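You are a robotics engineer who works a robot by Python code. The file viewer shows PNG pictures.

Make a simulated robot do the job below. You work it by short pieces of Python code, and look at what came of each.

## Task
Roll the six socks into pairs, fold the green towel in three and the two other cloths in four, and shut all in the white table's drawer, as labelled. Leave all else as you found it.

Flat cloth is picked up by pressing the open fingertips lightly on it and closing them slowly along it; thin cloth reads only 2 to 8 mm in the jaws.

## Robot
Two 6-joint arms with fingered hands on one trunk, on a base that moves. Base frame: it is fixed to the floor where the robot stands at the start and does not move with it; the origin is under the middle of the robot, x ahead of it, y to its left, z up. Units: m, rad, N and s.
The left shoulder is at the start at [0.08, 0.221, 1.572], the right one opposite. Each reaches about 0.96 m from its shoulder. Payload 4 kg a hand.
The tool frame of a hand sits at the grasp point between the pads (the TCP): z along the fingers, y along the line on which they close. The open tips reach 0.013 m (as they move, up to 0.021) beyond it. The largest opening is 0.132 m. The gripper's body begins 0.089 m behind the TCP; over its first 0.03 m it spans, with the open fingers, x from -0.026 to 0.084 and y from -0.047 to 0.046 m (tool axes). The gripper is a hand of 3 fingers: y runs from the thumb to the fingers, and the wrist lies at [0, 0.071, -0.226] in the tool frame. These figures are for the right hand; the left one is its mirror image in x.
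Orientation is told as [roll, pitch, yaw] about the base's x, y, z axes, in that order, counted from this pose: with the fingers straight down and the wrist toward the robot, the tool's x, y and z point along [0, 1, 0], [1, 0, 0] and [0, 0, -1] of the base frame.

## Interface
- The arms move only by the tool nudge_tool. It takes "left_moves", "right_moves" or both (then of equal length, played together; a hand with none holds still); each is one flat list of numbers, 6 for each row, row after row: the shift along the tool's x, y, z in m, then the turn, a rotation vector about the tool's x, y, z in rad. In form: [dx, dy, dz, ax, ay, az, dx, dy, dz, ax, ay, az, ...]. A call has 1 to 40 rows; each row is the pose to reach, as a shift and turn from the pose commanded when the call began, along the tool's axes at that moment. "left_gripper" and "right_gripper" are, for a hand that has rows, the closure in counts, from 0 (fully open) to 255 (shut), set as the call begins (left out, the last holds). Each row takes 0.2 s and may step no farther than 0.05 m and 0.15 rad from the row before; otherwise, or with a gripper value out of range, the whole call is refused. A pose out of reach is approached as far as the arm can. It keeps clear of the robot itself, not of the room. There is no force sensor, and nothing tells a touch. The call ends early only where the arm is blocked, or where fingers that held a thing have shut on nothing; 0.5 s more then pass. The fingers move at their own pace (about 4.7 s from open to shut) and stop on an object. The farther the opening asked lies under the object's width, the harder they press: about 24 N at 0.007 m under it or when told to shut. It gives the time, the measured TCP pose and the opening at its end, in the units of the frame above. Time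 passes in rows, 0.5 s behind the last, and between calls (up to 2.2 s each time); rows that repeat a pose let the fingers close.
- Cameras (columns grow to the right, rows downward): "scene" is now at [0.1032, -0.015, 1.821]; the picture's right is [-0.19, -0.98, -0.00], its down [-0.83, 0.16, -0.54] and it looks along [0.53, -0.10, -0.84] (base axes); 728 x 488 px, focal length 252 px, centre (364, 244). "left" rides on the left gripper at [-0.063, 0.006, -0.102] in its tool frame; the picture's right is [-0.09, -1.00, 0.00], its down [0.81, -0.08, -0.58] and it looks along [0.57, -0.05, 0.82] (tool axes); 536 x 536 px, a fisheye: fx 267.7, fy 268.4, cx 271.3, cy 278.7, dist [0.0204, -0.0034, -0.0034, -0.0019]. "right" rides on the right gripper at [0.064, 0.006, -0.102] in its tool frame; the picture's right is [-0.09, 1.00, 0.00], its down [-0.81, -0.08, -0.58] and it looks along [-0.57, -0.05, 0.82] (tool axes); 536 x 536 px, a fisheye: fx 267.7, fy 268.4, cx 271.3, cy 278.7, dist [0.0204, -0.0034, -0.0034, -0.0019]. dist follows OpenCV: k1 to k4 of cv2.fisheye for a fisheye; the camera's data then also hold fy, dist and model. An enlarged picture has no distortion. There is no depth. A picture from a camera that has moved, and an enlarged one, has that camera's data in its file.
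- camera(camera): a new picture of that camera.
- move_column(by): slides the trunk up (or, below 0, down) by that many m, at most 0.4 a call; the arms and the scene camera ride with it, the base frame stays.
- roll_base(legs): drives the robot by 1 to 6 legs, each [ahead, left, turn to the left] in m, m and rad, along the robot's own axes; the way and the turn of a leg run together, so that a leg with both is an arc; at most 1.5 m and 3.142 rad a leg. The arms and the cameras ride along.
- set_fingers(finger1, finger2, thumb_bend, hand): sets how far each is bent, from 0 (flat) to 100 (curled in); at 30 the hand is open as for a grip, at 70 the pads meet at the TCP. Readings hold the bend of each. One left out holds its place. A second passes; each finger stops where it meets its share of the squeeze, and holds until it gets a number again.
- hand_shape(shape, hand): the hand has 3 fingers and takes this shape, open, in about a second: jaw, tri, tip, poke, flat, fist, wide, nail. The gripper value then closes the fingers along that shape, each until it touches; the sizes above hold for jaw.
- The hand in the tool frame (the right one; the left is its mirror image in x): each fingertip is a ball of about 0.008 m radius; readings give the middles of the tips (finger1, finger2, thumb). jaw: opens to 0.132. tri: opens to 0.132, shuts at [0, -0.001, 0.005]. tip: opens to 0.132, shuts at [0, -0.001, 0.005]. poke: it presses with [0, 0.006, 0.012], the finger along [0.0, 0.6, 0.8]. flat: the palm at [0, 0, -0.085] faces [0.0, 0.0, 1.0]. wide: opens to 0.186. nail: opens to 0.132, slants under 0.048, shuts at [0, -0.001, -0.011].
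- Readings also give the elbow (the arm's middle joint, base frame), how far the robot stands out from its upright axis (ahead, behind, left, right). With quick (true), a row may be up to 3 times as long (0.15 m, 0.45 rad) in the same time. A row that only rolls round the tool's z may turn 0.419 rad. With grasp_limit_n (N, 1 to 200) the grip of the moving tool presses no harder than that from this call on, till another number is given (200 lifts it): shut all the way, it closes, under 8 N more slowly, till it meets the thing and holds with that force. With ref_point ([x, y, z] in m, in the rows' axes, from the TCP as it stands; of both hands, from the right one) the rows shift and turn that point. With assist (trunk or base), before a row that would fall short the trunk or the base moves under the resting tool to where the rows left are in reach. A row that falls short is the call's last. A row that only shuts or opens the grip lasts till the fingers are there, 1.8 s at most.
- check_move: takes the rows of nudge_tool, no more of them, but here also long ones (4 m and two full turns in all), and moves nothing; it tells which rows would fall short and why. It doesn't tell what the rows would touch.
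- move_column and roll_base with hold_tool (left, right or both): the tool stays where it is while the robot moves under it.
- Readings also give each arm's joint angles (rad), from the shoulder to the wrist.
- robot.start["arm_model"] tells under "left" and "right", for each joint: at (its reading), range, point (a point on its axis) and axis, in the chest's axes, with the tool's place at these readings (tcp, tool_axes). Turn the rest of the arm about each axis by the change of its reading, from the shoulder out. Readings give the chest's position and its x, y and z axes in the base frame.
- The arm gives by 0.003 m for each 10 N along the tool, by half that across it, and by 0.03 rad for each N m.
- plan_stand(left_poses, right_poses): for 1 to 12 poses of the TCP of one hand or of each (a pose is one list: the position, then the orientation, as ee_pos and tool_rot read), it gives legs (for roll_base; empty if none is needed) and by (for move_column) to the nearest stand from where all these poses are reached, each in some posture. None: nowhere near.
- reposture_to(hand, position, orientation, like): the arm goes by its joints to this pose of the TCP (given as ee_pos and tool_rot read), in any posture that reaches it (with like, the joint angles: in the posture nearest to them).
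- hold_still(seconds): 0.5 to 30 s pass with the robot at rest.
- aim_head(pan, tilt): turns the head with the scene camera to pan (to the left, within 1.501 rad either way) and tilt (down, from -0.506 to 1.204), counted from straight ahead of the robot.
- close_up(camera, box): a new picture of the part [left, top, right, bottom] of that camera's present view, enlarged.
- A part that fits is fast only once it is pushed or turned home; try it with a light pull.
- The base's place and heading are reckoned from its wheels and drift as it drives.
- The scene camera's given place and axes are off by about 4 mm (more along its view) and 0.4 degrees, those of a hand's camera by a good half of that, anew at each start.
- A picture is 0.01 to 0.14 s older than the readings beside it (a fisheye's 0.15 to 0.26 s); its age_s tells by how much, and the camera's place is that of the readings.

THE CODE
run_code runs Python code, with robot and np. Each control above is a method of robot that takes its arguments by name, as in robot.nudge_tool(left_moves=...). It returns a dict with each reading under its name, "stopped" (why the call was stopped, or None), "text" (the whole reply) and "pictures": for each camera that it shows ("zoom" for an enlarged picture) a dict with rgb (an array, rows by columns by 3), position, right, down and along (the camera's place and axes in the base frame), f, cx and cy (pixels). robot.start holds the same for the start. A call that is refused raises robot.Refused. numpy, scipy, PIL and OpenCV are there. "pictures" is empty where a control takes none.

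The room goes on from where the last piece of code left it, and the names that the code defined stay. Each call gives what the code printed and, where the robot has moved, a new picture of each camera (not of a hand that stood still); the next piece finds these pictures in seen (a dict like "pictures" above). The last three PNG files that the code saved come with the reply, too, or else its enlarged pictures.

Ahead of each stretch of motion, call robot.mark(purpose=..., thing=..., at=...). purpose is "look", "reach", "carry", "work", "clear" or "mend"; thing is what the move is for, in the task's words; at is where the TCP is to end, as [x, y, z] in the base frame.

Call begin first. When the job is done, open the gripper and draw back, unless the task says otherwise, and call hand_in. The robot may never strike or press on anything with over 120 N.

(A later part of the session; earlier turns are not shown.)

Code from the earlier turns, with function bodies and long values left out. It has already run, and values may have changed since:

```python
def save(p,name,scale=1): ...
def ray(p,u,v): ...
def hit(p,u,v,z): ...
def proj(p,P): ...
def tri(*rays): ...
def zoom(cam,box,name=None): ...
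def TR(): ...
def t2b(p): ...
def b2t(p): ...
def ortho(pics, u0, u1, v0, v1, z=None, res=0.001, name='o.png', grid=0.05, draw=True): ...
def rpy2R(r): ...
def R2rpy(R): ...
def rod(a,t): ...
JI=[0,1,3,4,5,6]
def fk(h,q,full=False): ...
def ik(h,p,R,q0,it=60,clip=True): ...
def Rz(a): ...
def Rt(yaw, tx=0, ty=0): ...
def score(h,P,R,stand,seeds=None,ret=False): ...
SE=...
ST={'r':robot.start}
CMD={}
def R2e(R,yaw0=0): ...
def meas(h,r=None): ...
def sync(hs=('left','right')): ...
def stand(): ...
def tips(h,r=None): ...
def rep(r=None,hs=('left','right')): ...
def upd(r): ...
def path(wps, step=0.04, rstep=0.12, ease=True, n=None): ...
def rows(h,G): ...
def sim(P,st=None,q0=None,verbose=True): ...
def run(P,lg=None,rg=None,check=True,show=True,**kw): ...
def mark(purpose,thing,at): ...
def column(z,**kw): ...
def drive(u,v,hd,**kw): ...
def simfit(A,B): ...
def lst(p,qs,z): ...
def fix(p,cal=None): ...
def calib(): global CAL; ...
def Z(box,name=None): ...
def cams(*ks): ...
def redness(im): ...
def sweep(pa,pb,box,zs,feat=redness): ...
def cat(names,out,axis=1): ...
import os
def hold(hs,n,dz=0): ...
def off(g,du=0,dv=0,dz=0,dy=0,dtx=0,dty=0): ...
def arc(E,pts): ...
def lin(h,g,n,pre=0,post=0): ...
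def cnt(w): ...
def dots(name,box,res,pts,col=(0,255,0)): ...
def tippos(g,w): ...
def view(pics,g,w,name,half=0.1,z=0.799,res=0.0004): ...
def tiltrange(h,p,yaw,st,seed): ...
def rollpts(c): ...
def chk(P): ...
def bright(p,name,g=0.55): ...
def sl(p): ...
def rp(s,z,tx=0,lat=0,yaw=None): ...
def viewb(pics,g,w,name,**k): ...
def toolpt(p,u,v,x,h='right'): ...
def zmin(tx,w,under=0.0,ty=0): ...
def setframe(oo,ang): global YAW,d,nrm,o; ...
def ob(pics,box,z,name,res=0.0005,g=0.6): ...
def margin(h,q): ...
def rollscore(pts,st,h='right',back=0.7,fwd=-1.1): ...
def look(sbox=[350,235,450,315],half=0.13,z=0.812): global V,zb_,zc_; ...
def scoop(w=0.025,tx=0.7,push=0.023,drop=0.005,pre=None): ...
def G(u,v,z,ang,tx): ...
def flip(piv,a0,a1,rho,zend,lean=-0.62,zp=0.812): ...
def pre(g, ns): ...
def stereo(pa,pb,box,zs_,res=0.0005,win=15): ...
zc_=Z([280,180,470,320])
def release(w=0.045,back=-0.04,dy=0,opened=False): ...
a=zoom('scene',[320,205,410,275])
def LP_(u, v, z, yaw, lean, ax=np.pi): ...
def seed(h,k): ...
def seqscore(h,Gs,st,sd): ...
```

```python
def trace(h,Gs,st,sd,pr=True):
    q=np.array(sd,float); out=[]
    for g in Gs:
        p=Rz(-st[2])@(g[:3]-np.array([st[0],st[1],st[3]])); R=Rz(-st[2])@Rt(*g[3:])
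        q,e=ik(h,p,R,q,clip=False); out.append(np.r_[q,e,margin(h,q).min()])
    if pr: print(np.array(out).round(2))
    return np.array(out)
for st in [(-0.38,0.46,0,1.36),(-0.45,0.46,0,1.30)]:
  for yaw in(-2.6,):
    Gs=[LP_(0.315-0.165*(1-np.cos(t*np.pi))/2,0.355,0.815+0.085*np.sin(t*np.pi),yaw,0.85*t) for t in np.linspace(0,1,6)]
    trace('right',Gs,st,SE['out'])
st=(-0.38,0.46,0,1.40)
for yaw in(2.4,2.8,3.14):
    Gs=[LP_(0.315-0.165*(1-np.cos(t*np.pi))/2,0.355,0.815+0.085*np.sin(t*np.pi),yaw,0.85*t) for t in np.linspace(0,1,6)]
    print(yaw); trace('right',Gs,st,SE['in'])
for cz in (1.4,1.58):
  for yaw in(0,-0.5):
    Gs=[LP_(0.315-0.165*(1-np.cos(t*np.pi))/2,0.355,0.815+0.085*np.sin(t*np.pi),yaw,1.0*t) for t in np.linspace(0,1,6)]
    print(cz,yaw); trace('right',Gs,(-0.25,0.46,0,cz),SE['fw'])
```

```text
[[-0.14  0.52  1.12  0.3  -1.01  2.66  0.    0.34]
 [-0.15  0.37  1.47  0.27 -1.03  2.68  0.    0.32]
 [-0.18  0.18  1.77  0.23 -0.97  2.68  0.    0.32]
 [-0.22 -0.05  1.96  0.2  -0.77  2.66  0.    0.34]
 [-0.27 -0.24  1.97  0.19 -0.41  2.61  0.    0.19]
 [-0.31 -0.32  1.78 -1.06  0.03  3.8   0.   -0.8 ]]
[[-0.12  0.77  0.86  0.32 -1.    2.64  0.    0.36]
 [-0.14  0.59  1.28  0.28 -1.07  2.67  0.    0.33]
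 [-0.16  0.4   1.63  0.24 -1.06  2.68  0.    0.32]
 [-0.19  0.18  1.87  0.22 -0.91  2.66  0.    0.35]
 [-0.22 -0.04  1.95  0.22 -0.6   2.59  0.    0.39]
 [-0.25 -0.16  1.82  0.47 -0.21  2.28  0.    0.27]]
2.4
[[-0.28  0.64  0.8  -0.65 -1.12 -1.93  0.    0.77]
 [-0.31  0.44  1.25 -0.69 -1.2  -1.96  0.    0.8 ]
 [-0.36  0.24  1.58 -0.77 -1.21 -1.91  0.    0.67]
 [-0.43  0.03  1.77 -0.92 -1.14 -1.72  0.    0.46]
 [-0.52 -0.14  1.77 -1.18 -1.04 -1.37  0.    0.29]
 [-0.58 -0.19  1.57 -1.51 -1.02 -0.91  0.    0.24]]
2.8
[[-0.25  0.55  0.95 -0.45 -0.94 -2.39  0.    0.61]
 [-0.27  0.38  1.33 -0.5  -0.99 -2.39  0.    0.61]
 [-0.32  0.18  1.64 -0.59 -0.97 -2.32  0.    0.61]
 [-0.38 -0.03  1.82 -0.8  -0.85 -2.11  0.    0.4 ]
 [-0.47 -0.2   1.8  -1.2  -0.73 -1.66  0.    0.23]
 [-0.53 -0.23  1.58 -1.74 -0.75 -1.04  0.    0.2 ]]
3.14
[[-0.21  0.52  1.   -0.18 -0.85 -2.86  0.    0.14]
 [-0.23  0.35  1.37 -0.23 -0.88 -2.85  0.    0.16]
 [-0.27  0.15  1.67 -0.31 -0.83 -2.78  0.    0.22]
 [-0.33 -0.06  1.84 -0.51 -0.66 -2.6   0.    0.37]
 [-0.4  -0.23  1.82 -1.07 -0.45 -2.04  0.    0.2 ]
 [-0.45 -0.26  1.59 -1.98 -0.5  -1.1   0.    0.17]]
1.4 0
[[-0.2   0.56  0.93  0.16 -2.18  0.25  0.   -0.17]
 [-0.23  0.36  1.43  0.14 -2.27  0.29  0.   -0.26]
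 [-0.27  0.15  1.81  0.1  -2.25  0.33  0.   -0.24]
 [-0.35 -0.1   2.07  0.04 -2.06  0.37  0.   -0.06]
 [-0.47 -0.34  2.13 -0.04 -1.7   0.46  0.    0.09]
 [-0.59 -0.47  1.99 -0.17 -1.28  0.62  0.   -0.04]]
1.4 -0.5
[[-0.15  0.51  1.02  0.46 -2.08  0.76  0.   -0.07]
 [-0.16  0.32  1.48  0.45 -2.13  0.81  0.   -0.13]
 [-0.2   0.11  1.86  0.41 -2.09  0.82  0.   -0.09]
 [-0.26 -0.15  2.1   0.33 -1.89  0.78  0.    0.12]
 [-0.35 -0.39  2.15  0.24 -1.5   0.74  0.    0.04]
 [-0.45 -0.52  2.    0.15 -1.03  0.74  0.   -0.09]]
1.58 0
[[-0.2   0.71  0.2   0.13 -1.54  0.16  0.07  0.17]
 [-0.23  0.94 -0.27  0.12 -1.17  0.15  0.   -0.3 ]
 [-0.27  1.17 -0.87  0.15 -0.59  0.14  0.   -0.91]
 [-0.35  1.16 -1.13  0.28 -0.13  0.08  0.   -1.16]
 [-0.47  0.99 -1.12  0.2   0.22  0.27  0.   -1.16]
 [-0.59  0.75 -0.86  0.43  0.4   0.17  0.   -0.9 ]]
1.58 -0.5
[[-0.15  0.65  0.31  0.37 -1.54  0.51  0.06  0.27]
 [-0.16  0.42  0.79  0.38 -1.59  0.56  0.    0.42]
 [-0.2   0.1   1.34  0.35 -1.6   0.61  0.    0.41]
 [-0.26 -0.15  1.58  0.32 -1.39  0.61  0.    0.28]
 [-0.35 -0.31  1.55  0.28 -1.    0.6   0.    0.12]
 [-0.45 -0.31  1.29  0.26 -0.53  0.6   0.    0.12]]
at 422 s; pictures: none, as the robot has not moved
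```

```python
def foldG(u0,u1,v,yaw,lean,ax,H=0.085,N=14):
    return [LP_(u0+(u1-u0)*(1-np.cos(t*np.pi))/2,v,0.815+H*np.sin(t*np.pi),yaw,lean*t,ax) for t in np.linspace(0,1,N)]
for us in(-0.42,-0.46,-0.5):
  for cz in(1.28,1.339):
    for yaw,ax in((-2.65,-2.9),(-2.65,-2.65),(-2.8,-2.7)):
        o_=[]
        for u0,u1 in((0.315,0.16),(0.225,0.065)):
            T=trace('right',foldG(u0,u1,0.36,yaw,0.85,ax),(us,0.46,0,cz),SE['out'],pr=False)
            o_.append((float(T[:,7].min().round(2)),float(T[:,6].max().round(3)),float(np.abs(np.diff(T[:,:6],axis=0)).max().round(2)),float(T[-1,4].round(2))))
        print(us,cz,yaw,ax,o_)
```

```text
-0.42 1.28 -2.65 -2.9 [(0.22, 0.0, 0.35, -0.28), (-0.03, 0.0, 0.47, -0.18)]
-0.42 1.28 -2.65 -2.65 [(0.22, 0.0, 0.31, -0.46), (-0.01, 0.0, 0.37, -0.42)]
-0.42 1.28 -2.8 -2.7 [(0.04, 0.0, 0.37, -0.31), (-0.03, 0.0, 0.5, -0.23)]
-0.42 1.339 -2.65 -2.9 [(0.23, 0.0, 0.64, -0.23), (-0.01, 0.0, 0.99, -0.17)]
-0.42 1.339 -2.65 -2.65 [(0.26, 0.0, 0.38, -0.43), (0.01, 0.0, 0.41, -0.42)]
-0.42 1.339 -2.8 -2.7 [(0.08, 0.0, 0.58, -0.27), (-0.01, 0.0, 0.75, -0.23)]
-0.46 1.28 -2.65 -2.9 [(0.25, 0.0, 0.34, -0.3), (0.07, 0.0, 0.4, -0.24)]
-0.46 1.28 -2.65 -2.65 [(0.25, 0.0, 0.3, -0.47), (0.1, 0.0, 0.34, -0.44)]
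-0.46 1.28 -2.8 -2.7 [(0.07, 0.0, 0.35, -0.32), (0.01, 0.0, 0.42, -0.27)]
-0.46 1.339 -2.65 -2.9 [(0.31, 0.0, 0.59, -0.25), (0.09, 0.0, 0.78, -0.19)]
-0.46 1.339 -2.65 -2.65 [(0.32, 0.0, 0.37, -0.44), (0.11, 0.0, 0.39, -0.42)]
-0.46 1.339 -2.8 -2.7 [(0.11, 0.0, 0.55, -0.28), (0.05, 0.0, 0.66, -0.25)]
-0.5 1.28 -2.65 -2.9 [(0.18, 0.001, 0.47, -0.31), (0.18, 0.0, 0.36, -0.27)]
-0.5 1.28 -2.65 -2.65 [(0.18, 0.001, 0.46, -0.47), (0.21, 0.0, 0.31, -0.45)]
-0.5 1.28 -2.8 -2.7 [(0.1, 0.0, 0.36, -0.33), (0.04, 0.0, 0.38, -0.3)]
-0.5 1.339 -2.65 -2.9 [(0.18, 0.029, 0.56, -0.27), (0.19, 0.0, 0.67, -0.22)]
-0.5 1.339 -2.65 -2.65 [(0.18, 0.029, 0.48, -0.45), (0.22, 0.0, 0.38, -0.43)]
-0.5 1.339 -2.8 -2.7 [(-1.27, 0.022, 0.81, -1.39), (0.08, 0.0, 0.6, -0.26)]
at 422 s; pictures: none, as the robot has not moved
```

```python
st=stand()
def rel(a,l,z,yaw,tx=0,ty=0,st=None):
    st=stand() if st is None else st; p=Rz(st[2])@np.array([a,l,0]); return np.array([st[0]+p[0],st[1]+p[1],z,yaw+st[2],tx,ty])
RR=rel(0.63,-0.24,0.95,-2.6,0.1); LL=rel(0.63,0.24,0.95,2.6,0.1)
P=path({'right':[off(CMD['right'],0.003,-0.015,0.035,dy=-0.25),RR],'left':[0.6*CMD['left']+0.4*LL,LL]},step=0.035,rstep=0.14); ok,_=sim(P); print(ok,chk(P))
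mark('clear','red socks',RR)
run(P,lg=cnt(0.024),rg=cnt(0.024))
mark('reach','green towel',(0.17,0.22,0.95))
r=drive(-0.46,0.46,0.0); print(r['stopped'],stand())
robot.aim_head(pan=-0.05,tilt=0.85)
r=upd(robot.hold_still(seconds=0.5)) if False else r
V=cams(); bright(V['scene'],'s.png',0.9)
```

```text
sim right rows 10 margin,row,joint (np.float64(0.17), 0, 4) max dq 0.10 lowest elbow/wrist 0.998  [] end [ 0.15  0.38  1.79  0.48 -1.51  2.59]
 sim left rows 10 margin,row,joint (np.float64(0.21), 0, 4) max dq 0.13 lowest elbow/wrist 0.972  [] end [ 0.13  0.37  1.8   0.46 -1.51  2.6 ]
True True
r [ 0.3227  1.1481  0.9501 -2.5333  0.1    -0.004 ] err [ 0.0002 -0.0012  0.0001] w 0.0241 tipz [0.943  0.9427 0.9488] bend [63.0, 63.0, 63.0] q [ 0.15  0.37  1.81  0.48 -1.52  2.59]
l [ 0.2898  1.6279  0.9499  2.6647  0.101  -0.005 ] err [-0.0003 -0.0003 -0.0001] w 0.0251 tipz [0.9423 0.9432 0.9475] bend [63.0, 63.0, 62.0] q [ 0.14  0.36  1.82  0.47 -1.51  2.6 ]
t 424.7 stand [-0.322  1.346  0.068  1.339]
None [-0.469   0.4772  0.0077  1.3392]
at 431 s; pictures: scene, right, left, s.png
```

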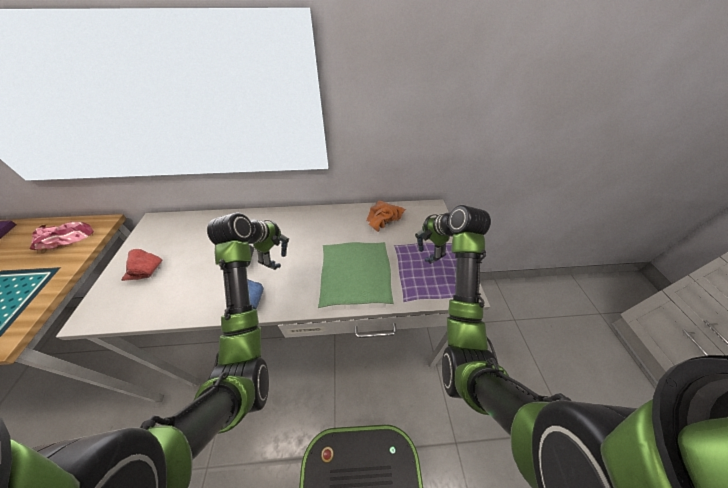

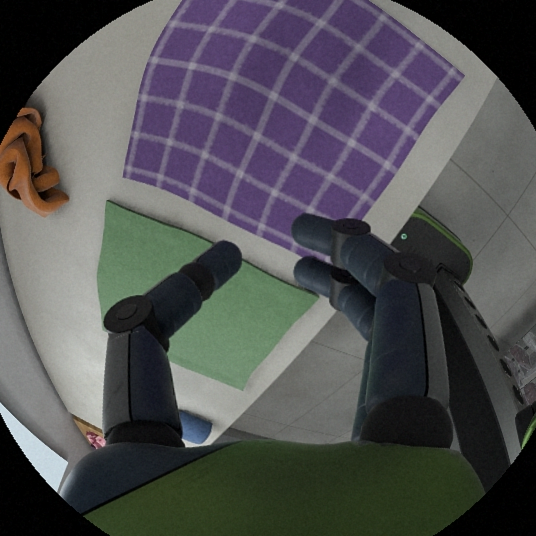

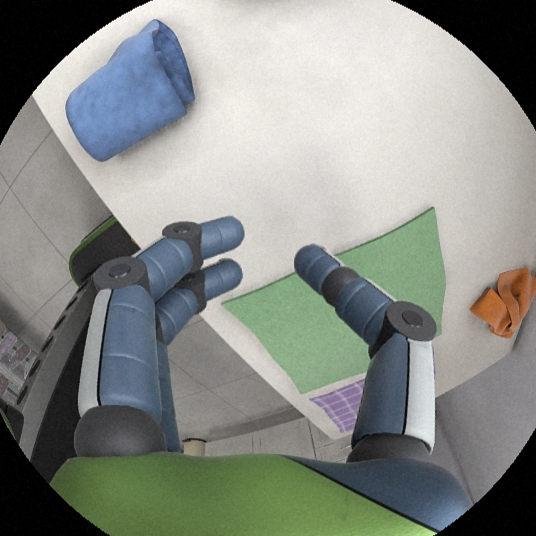

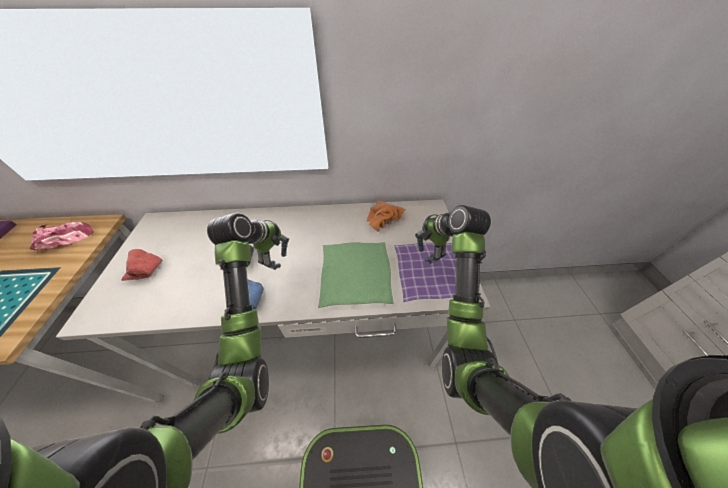

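```python
r=upd(robot.aim_head(pan=-0.05,tilt=0.85)) if False else None
print(robot.camera(camera='scene').keys())
r=robot.camera(camera='scene'); upd(r); sync(); rep()
V=cams(); zc_=Z([300,190,510,340])
ob(zc_,(-0.05,0.65,-0.05,0.75),0.801,'o.png',0.0008,0.8)
ob(V['right'],(-0.02,0.42,-0.02,0.45),0.801,'r.png',0.0008,0.6)
ob(V['left'],(-0.02,0.42,0.45,0.92),0.801,'l.png',0.0008,0.9); cat(['l.png','r.png'],'h.png'); os.remove('l.png'); os.remove('r.png')
a=zoom('scene',[270,305,420,345]); bright(a,'a.png',0.7)
```

```text
dict_keys(['stopped', 'text', 'taken', 'pictures'])
Traceback (most recent call last):
  File "code126", line 3, in <module>
    r=robot.camera(camera='scene'); upd(r); sync(); rep()
                                            ~~~~^^
  File "code14", line 10, in sync
    for h in hs: CMD[h]=meas(h)
                        ~~~~^^^
  File "code14", line 8, in meas
    return np.r_[b2t(r[h+'_ee_pos']),R2e(TR().T@rpy2R(r[h+'_tool_rot']),y0)]
                     ~^^^^^^^^^^^^^
KeyError: 'left_ee_pos'
at 431 s; pictures: none, as the robot has not moved
```

```python
r=upd(robot.hold_still(seconds=0.5)); sync(); rep()
V=cams(); zc_=Z([300,190,510,340])
ob(zc_,(-0.05,0.65,-0.05,0.75),0.801,'o.png',0.0008,0.8)
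ob(V['right'],(-0.02,0.42,-0.02,0.45),0.801,'r.png',0.0008,0.6)
ob(V['left'],(-0.02,0.42,0.45,0.92),0.801,'l.png',0.0008,0.9); cat(['l.png','r.png'],'h.png'); os.remove('l.png'); os.remove('r.png')
a=zoom('scene',[270,305,420,345]); bright(a,'a.png',0.7)
```

```text
l [ 0.1572  0.7201  0.95    2.6037  0.101  -0.005 ] err [0. 0. 0.] w 0.0251 tipz [0.9424 0.9433 0.9476] bend [63.0, 63.0, 62.0] q [ 0.14  0.36  1.82  0.47 -1.51  2.6 ]
r [ 0.1611  0.2398  0.9499 -2.5923  0.099  -0.003 ] err [0. 0. 0.] w 0.0241 tipz [0.9428 0.9425 0.9486] bend [63.0, 63.0, 63.0] q [ 0.15  0.37  1.81  0.48 -1.52  2.59]
t 431.2 stand [-0.469  0.477  0.008  1.339]
at 431 s; pictures: scene, o.png, h.png, a.png
```

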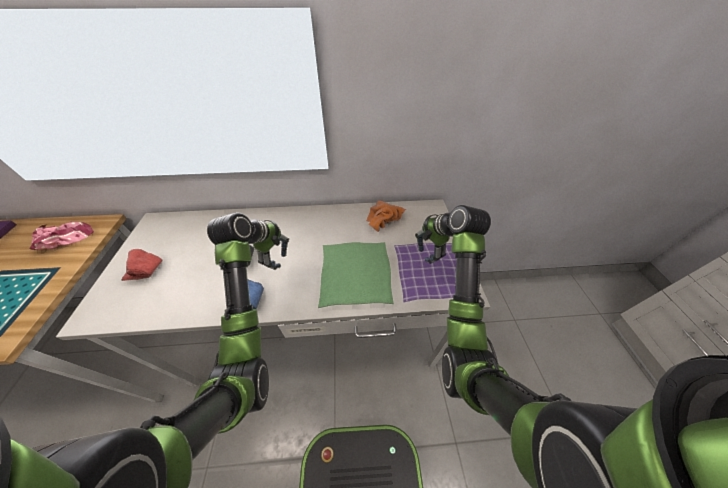

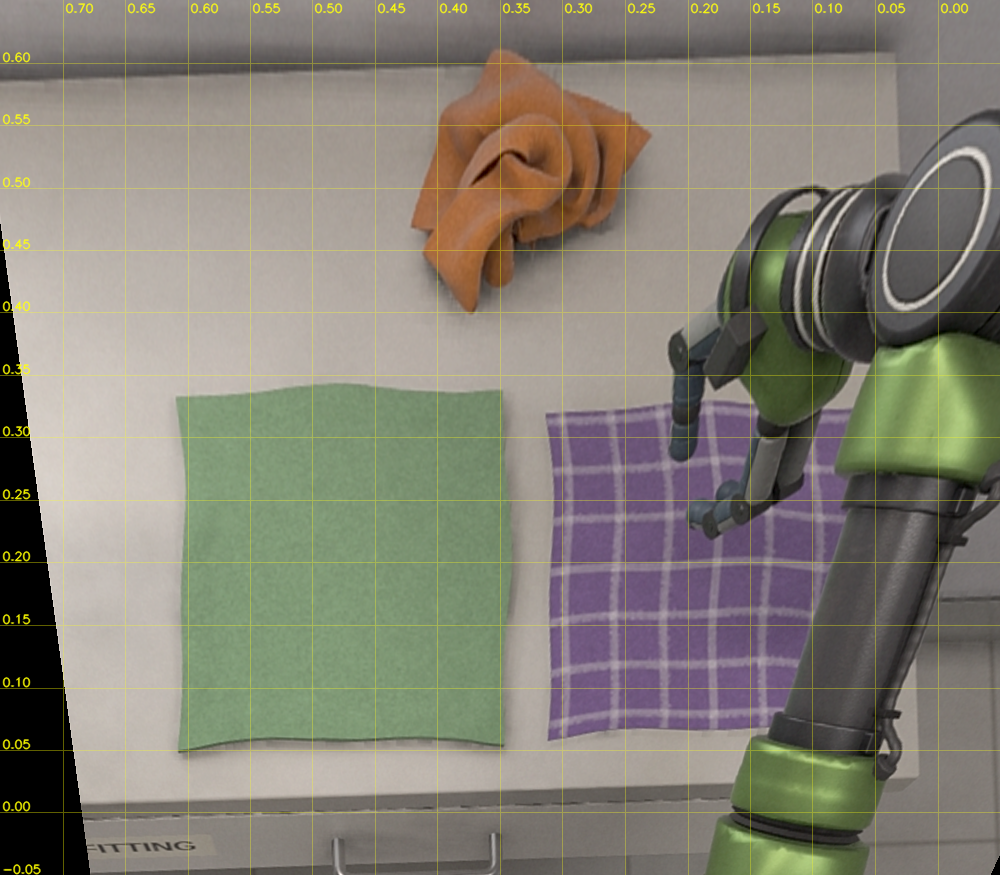

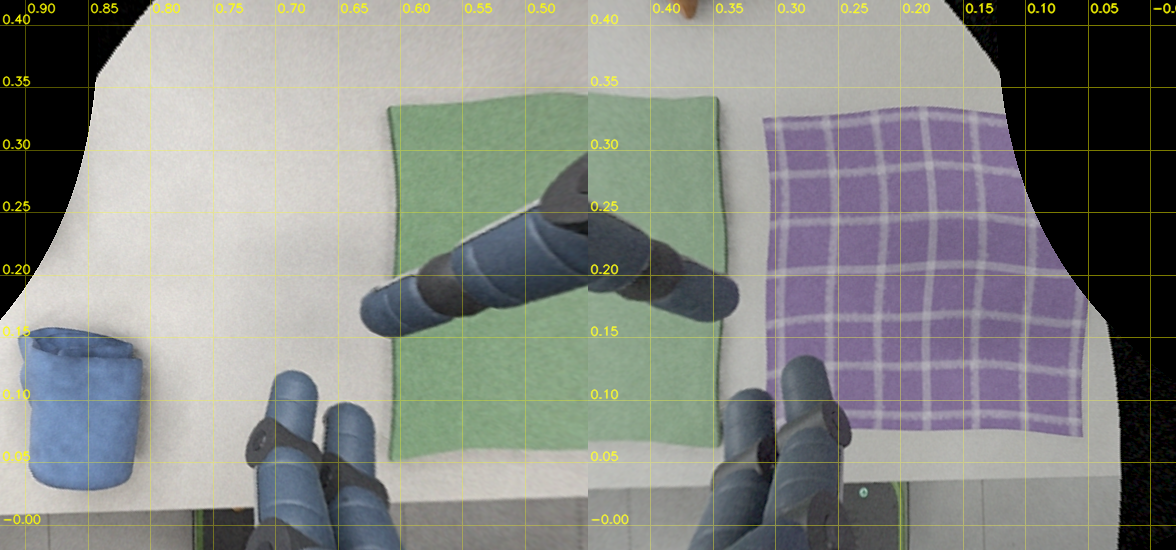

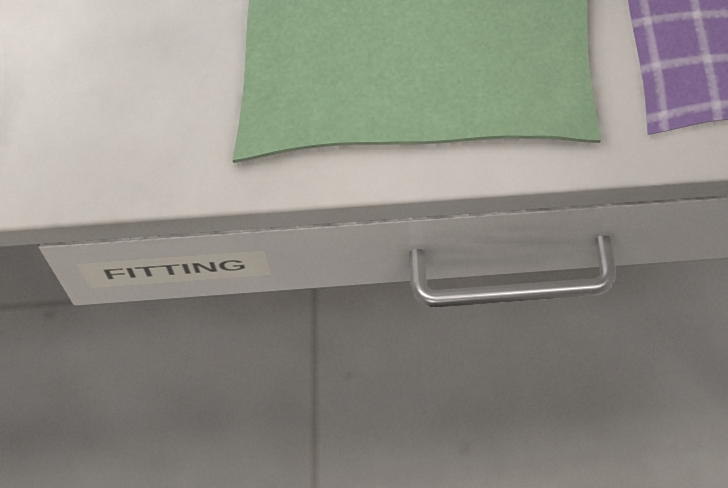

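```python
gR=np.array([0.318,0.374,0.8150,-2.65,0,0]); gL=np.array([0.314,0.577,0.8150,2.65,0,0])
P=path({'right':[off(gR,-0.03,-0.025,0.075),off(gR,dz=0.022)],'left':[off(gL,-0.03,0.025,0.075),off(gL,dz=0.022)]},step=0.035); ok,_=sim(P); print(ok,chk(P))
mark('reach','green towel: far corners',gR)
run(P)
V=cams()
viewb(V['right'],gR,0.024,'r.png',z=0.803,half=0.08,res=0.0003); view(V['left'],gL,0.024,'l.png',z=0.803,half=0.08,res=0.0003); cat(['l.png','r.png'],'h.png'); os.remove('l.png'); os.remove('r.png')
```

```text
sim right rows 9 margin,row,joint (np.float64(0.29), 5, 5) max dq 0.21 lowest elbow/wrist 1.012  [] end [-0.12  0.88  0.61  0.31 -0.85  2.64]
 sim left rows 9 margin,row,joint (np.float64(0.28), 5, 5) max dq 0.21 lowest elbow/wrist 1.010  [] end [-0.15  0.88  0.61  0.3  -0.84  2.67]
True True
r [ 0.319   0.3743  0.8371 -2.6533  0.002  -0.002 ] err [0.001  0.0003 0.0001] w 0.0241 tipz [0.8318 0.8317 0.8337] bend [63.0, 63.0, 63.0] q [-0.12  0.86  0.66  0.3  -0.87  2.66]
l [ 0.3148  0.5776  0.837   2.6467  0.     -0.002 ] err [0.0008 0.0006 0.    ] w 0.0251 tipz [0.8314 0.8323 0.8325] bend [63.0, 63.0, 62.0] q [-0.14  0.86  0.66  0.3  -0.87  2.67]
t 433.7 stand [-0.469  0.477  0.008  1.339]
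at 434 s; pictures: scene, right, left, h.png
```

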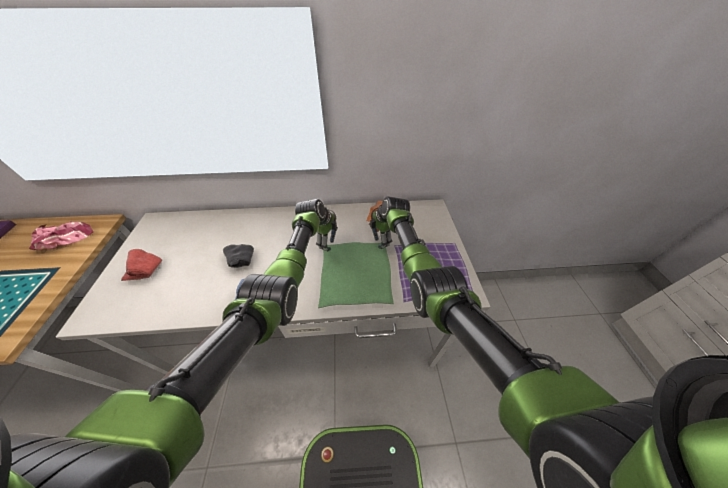

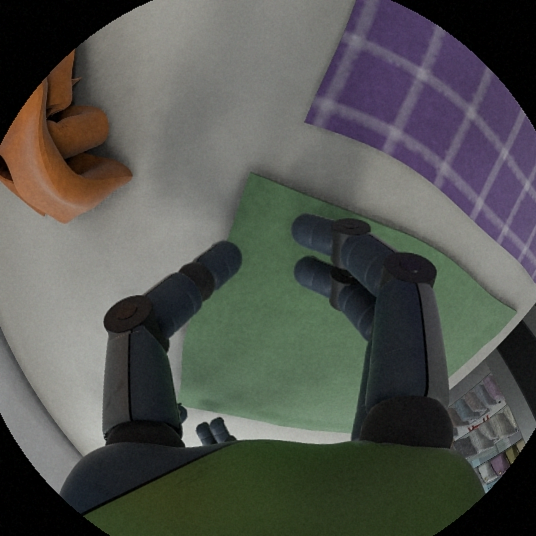

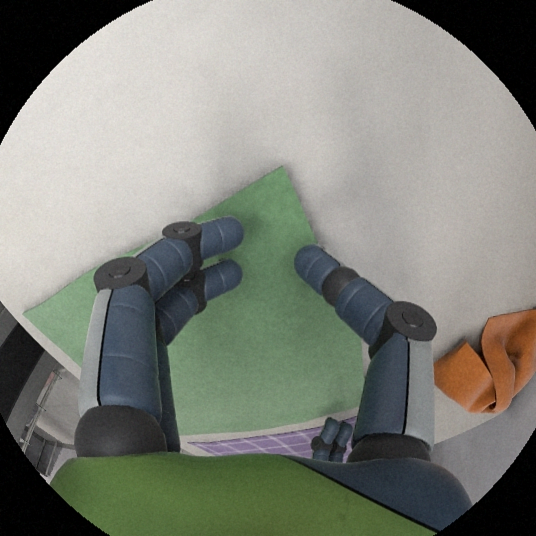

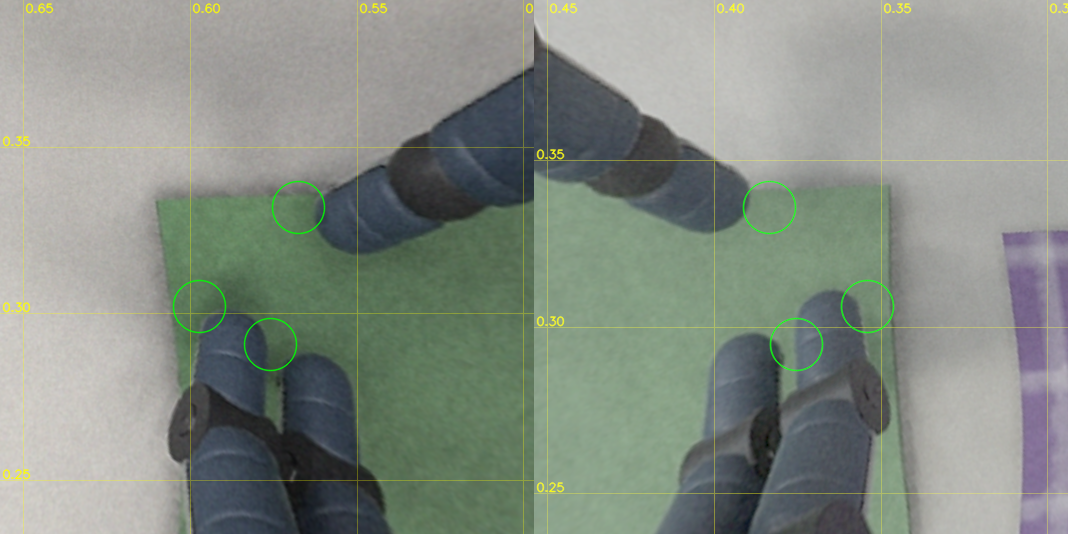

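```python
gR=np.array([0.3185,0.3745,0.8148,-2.65,-0.02,0]); gL=np.array([0.3125,0.5765,0.8148,2.65,-0.015,0])
P=path({'right':[off(gR,dz=0.005),gR],'left':[off(gL,dz=0.005),gL]},step=0.009)
run(P)
run(hold(['left','right'],1),lg=255,rg=255)
mark('work','fold the green towel: far third',(0.183,0.3745,0.83))
P=path({'right':[off(gR,-0.003,0,0.018,dtx=0.06),off(gR,-0.018,0,0.042,dtx=0.2)],'left':[off(gL,-0.003,0,0.018,dtx=0.06),off(gL,-0.018,0,0.042,dtx=0.2)]},step=0.012)
run(P)
a=zoom('scene',[295,210,425,320]); bright(a,'a.png',0.7)
b=zoom('right',[130,110,410,390]); bright(b,'b.png',0.55)
c=zoom('left',[130,110,410,390]); bright(c,'c.png',0.8); cat(['c.png','b.png'],'h.png'); os.remove('b.png'); os.remove('c.png')
```

```text
r [ 0.3217  0.3751  0.8168 -2.6533 -0.014  -0.004 ] err [0.0032 0.0006 0.002 ] w 0.0243 tipz [0.8118 0.8117 0.8131] bend [63.0, 63.0, 63.0] q [-0.12  0.96  0.4   0.34 -0.74  2.6 ]
l [ 0.3146  0.5763  0.8162  2.6467 -0.01    0.    ] err [ 0.0021 -0.0002  0.0014] w 0.0243 tipz [0.8108 0.8117 0.8121] bend [63.0, 63.0, 63.0] q [-0.15  0.91  0.49  0.32 -0.77  2.63]
t 435.1 stand [-0.469  0.477  0.008  1.339]
l [ 0.315   0.5759  0.8165  2.6467 -0.009   0.    ] err [ 0.0025 -0.0006  0.0017] w 0.0 tipz [0.814  0.8121 0.8132] bend [74.0, 71.0, 72.0] q [-0.15  0.91  0.49  0.32 -0.77  2.63]
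r [ 0.3215  0.3757  0.8168 -2.6523 -0.014  -0.005 ] err [0.003  0.0012 0.002 ] w 0.0 tipz [0.812  0.8118 0.8122] bend [72.0, 72.0, 68.0] q [-0.12  0.96  0.4   0.34 -0.74  2.6 ]
t 437.2 stand [-0.469  0.477  0.008  1.339]
r [ 0.3011  0.375   0.8573 -2.6523  0.178  -0.002 ] err [0.0006 0.0005 0.0005] w 0.0 tipz [0.8557 0.8522 0.8564] bend [75.0, 73.0, 69.0] q [-0.1   0.63  1.09  0.38 -0.91  2.65]
l [0.2949 0.5768 0.8569 2.6467 0.187  0.    ] err [0.0004 0.0003 0.0001] w 0.0 tipz [0.8546 0.8516 0.8565] bend [74.0, 71.0, 72.0] q [-0.13  0.61  1.11  0.37 -0.9   2.66]
t 438.8 stand [-0.469  0.477  0.008  1.339]
at 439 s; pictures: scene, right, left, a.png, h.png
```

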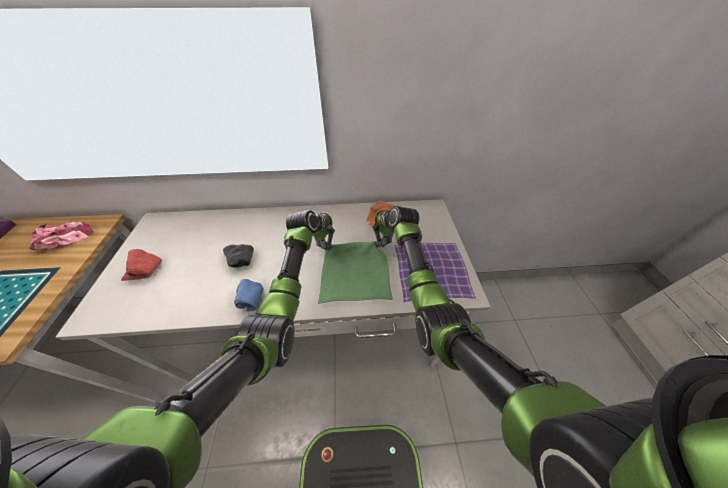

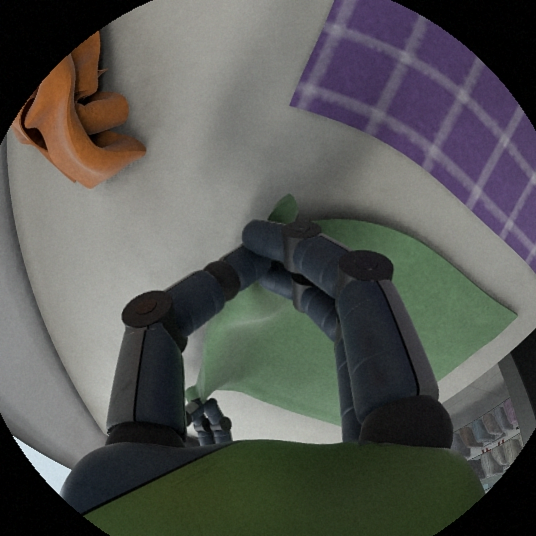

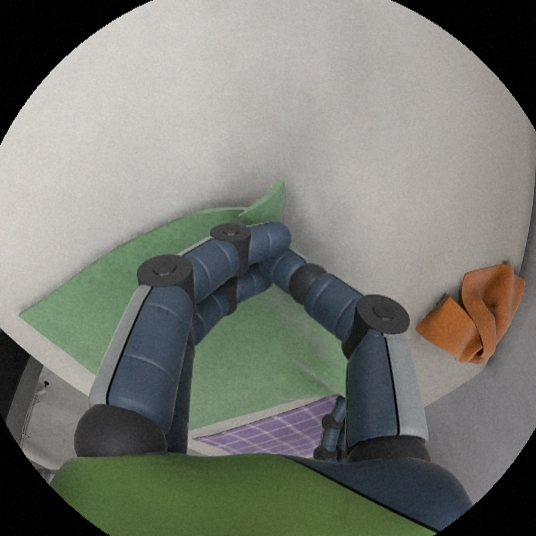

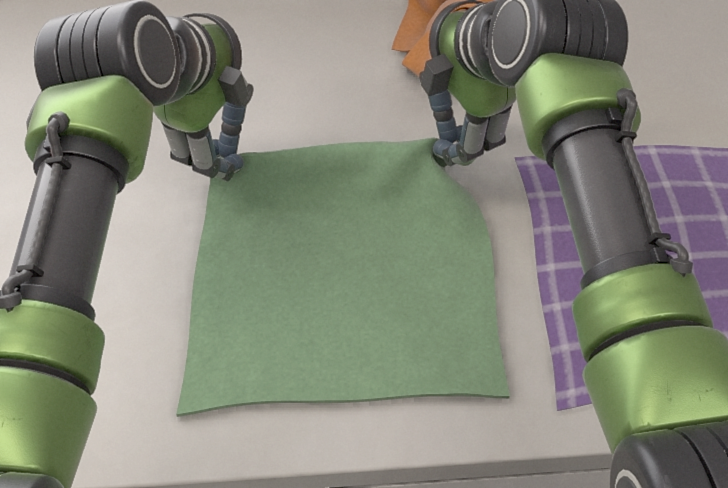

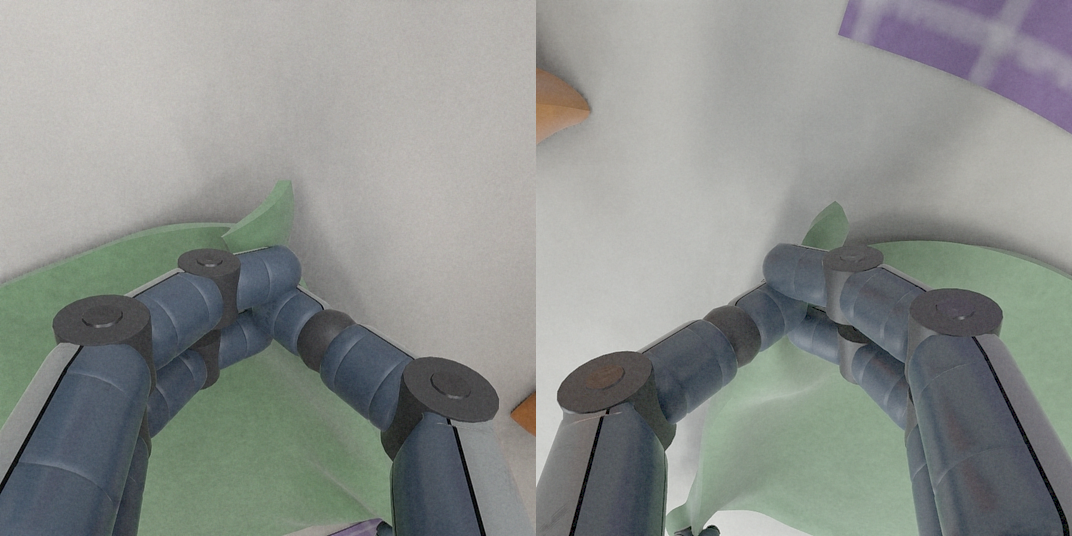

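```python
b=zoom('right',[160,340,290,450]); bright(b,'b.png',0.55)
c=zoom('left',[260,350,390,460]); bright(c,'c.png',0.7)
zc_=Z([300,190,510,340])
ob(zc_,(0.0,0.45,0.25,0.7),0.802,'o.png',0.0007,0.8)
```

```text
at 439 s; pictures: b.png, c.png, o.png
```

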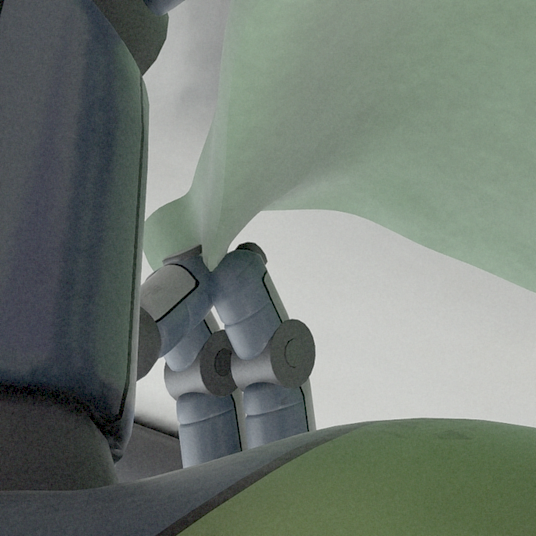

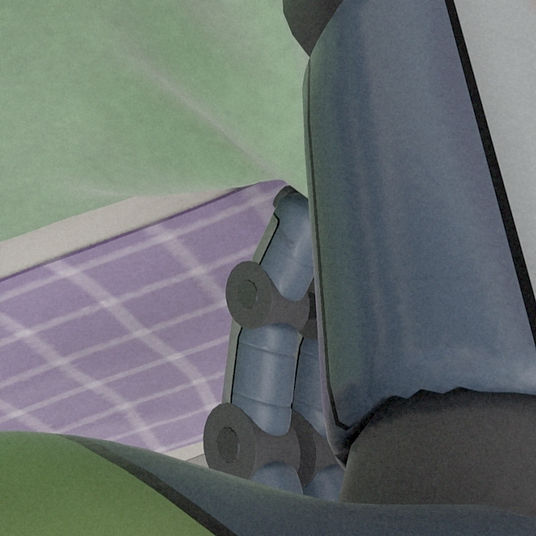

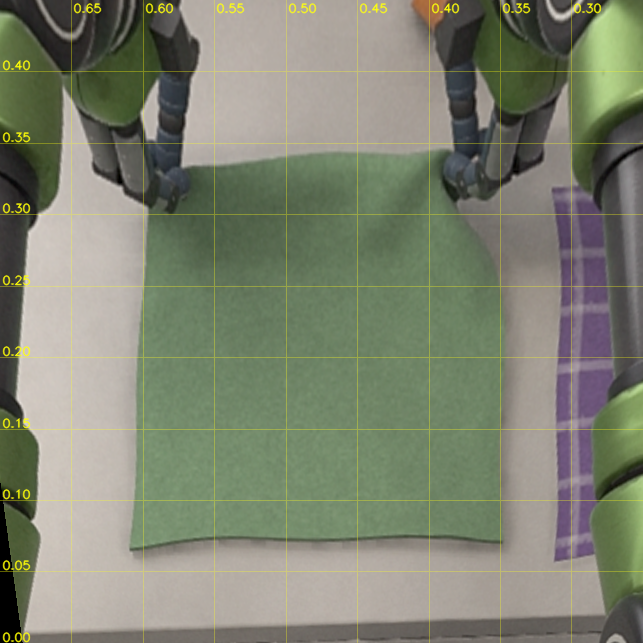

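```python
def W2(pts,vR,vL,dR=0.006,dL=-0.006,yaw=2.65):
    return {'right':[np.array([u+dR,vR,z,-yaw,tx,0]) for u,z,tx in pts],'left':[np.array([u+dL,vL,z,yaw,tx,0]) for u,z,tx in pts]}
P=path(W2([(0.283,0.880,0.38),(0.252,0.888,0.58),(0.215,0.868,0.78),(0.190,0.832,0.88)],0.3735,0.5775),step=0.014,rstep=0.1); ok,_=sim(P); print(ok,chk(P))
run(P)
a=zoom('scene',[295,210,425,320]); bright(a,'a.png',0.7)
b=zoom('right',[100,70,420,390]); bright(b,'b.png',0.55)
c=zoom('left',[116,70,436,390]); bright(c,'c.png',0.8); cat(['c.png','b.png'],'h.png'); os.remove('b.png'); os.remove('c.png')
zc_=Z([300,190,510,340])
ob(zc_,(0.0,0.45,0.25,0.7),0.806,'o.png',0.0007,0.8)
```

```text
sim right rows 12 margin,row,joint (np.float64(0.37), 0, 5) max dq 0.17 lowest elbow/wrist 0.923  [] end [-0.02  0.04  1.52  1.63 -0.47  1.51]
 sim left rows 12 margin,row,joint (np.float64(0.34), 0, 5) max dq 0.18 lowest elbow/wrist 0.923  [] end [-0.06  0.01  1.55  1.62 -0.44  1.52]
True True
r [ 0.1962  0.3739  0.8317 -2.6523  0.878  -0.003 ] err [ 0.0002  0.0004 -0.0003] w 0.0 tipz [0.8327 0.8278 0.8358] bend [75.0, 73.0, 75.0] q [-0.02  0.04  1.52  1.62 -0.46  1.52]
l [0.1839 0.5781 0.8321 2.6517 0.881  0.004 ] err [-0.0001  0.0006  0.0001] w 0.0 tipz [0.8312 0.8257 0.8344] bend [74.0, 71.0, 72.0] q [-0.06  0.01  1.55  1.62 -0.44  1.52]
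t 442.4 stand [-0.469  0.477  0.008  1.339]
at 442 s; pictures: scene, right, left, a.png, h.png, o.png
```

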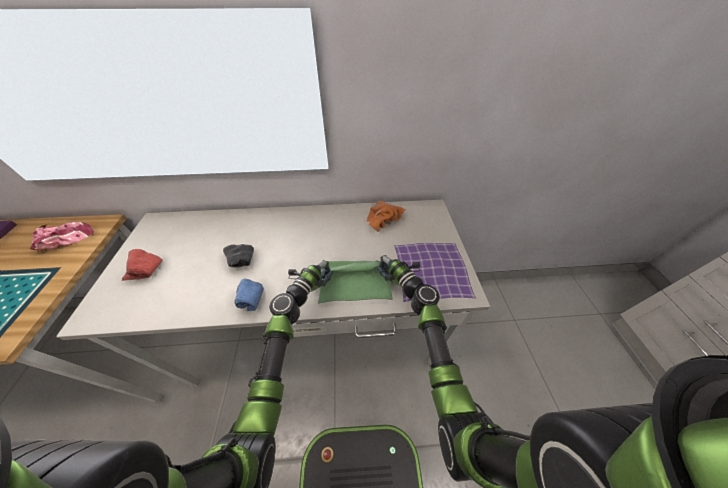

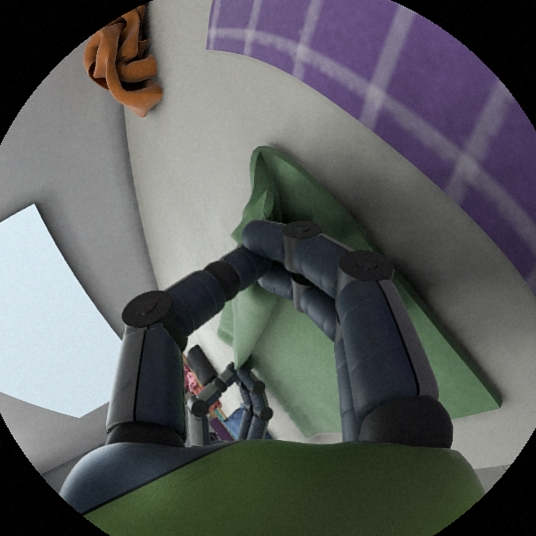

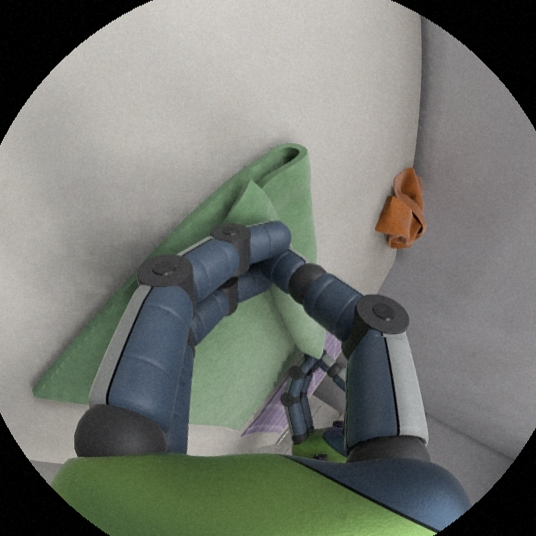

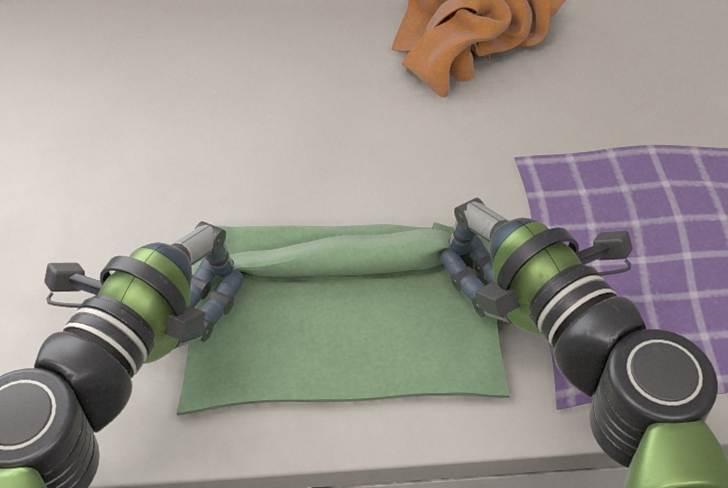

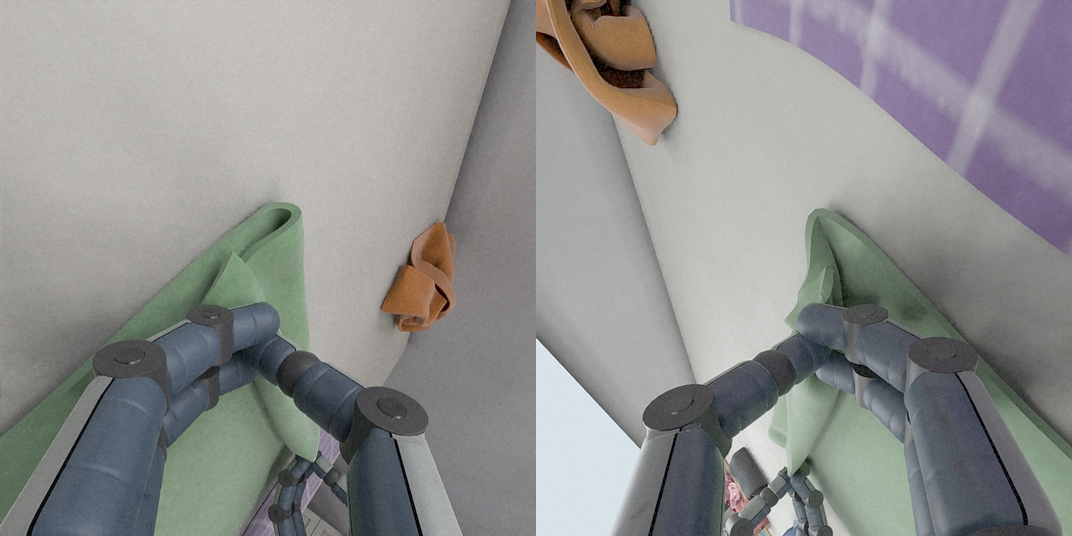

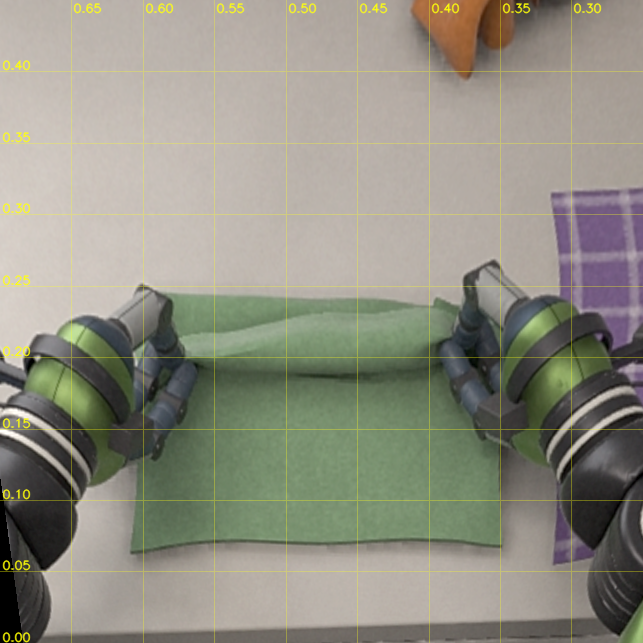

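```python
R1=off(CMD['right'],-0.004,-0.005,0.001); L1=off(CMD['left'],-0.002,0.005,0.001)
run(path({'right':[R1],'left':[L1]},n=2),show=False)
P=path({'right':[off(R1,-0.006,-0.002,0.003,dtx=-0.08)],'left':[off(L1,-0.006,0.002,0.003,dtx=-0.08)]},n=5)
run(P,lg=cnt(0.034),rg=cnt(0.034))
def look2(sb=[295,210,425,320],box=(0.0,0.45,0.25,0.7),z=0.806,zb=[300,190,510,340]):
    global V,zc_
    a=zoom('scene',sb); bright(a,'a.png',0.7)
    b=zoom('right',[100,70,420,390]); bright(b,'b.png',0.6)
    c=zoom('left',[116,70,436,390]); bright(c,'c.png',0.8); cat(['c.png','b.png'],'h.png'); os.remove('b.png'); os.remove('c.png')
    zc_=Z(zb); V=cams()
    ob(zc_,box,z,'o.png',0.0007,0.8)
look2()
```

```text
r [ 0.1864  0.3661  0.8364 -2.6533  0.805  -0.009 ] err [ 0.0004 -0.0004  0.0004] w 0.0334 tipz [0.8149 0.8146 0.852 ] bend [60.0, 60.0, 59.0] q [-0.01  0.02  1.6   1.34 -0.49  1.8 ]
l [0.1764 0.5844 0.836  2.6507 0.798  0.    ] err [ 0.0004 -0.0001  0.    ] w 0.034 tipz [0.8136 0.8137 0.8519] bend [60.0, 60.0, 59.0] q [-0.05  0.    1.62  1.31 -0.47  1.83]
t 444.8 stand [-0.469  0.477  0.008  1.339]
at 445 s; pictures: scene, right, left, a.png, h.png, o.png
```

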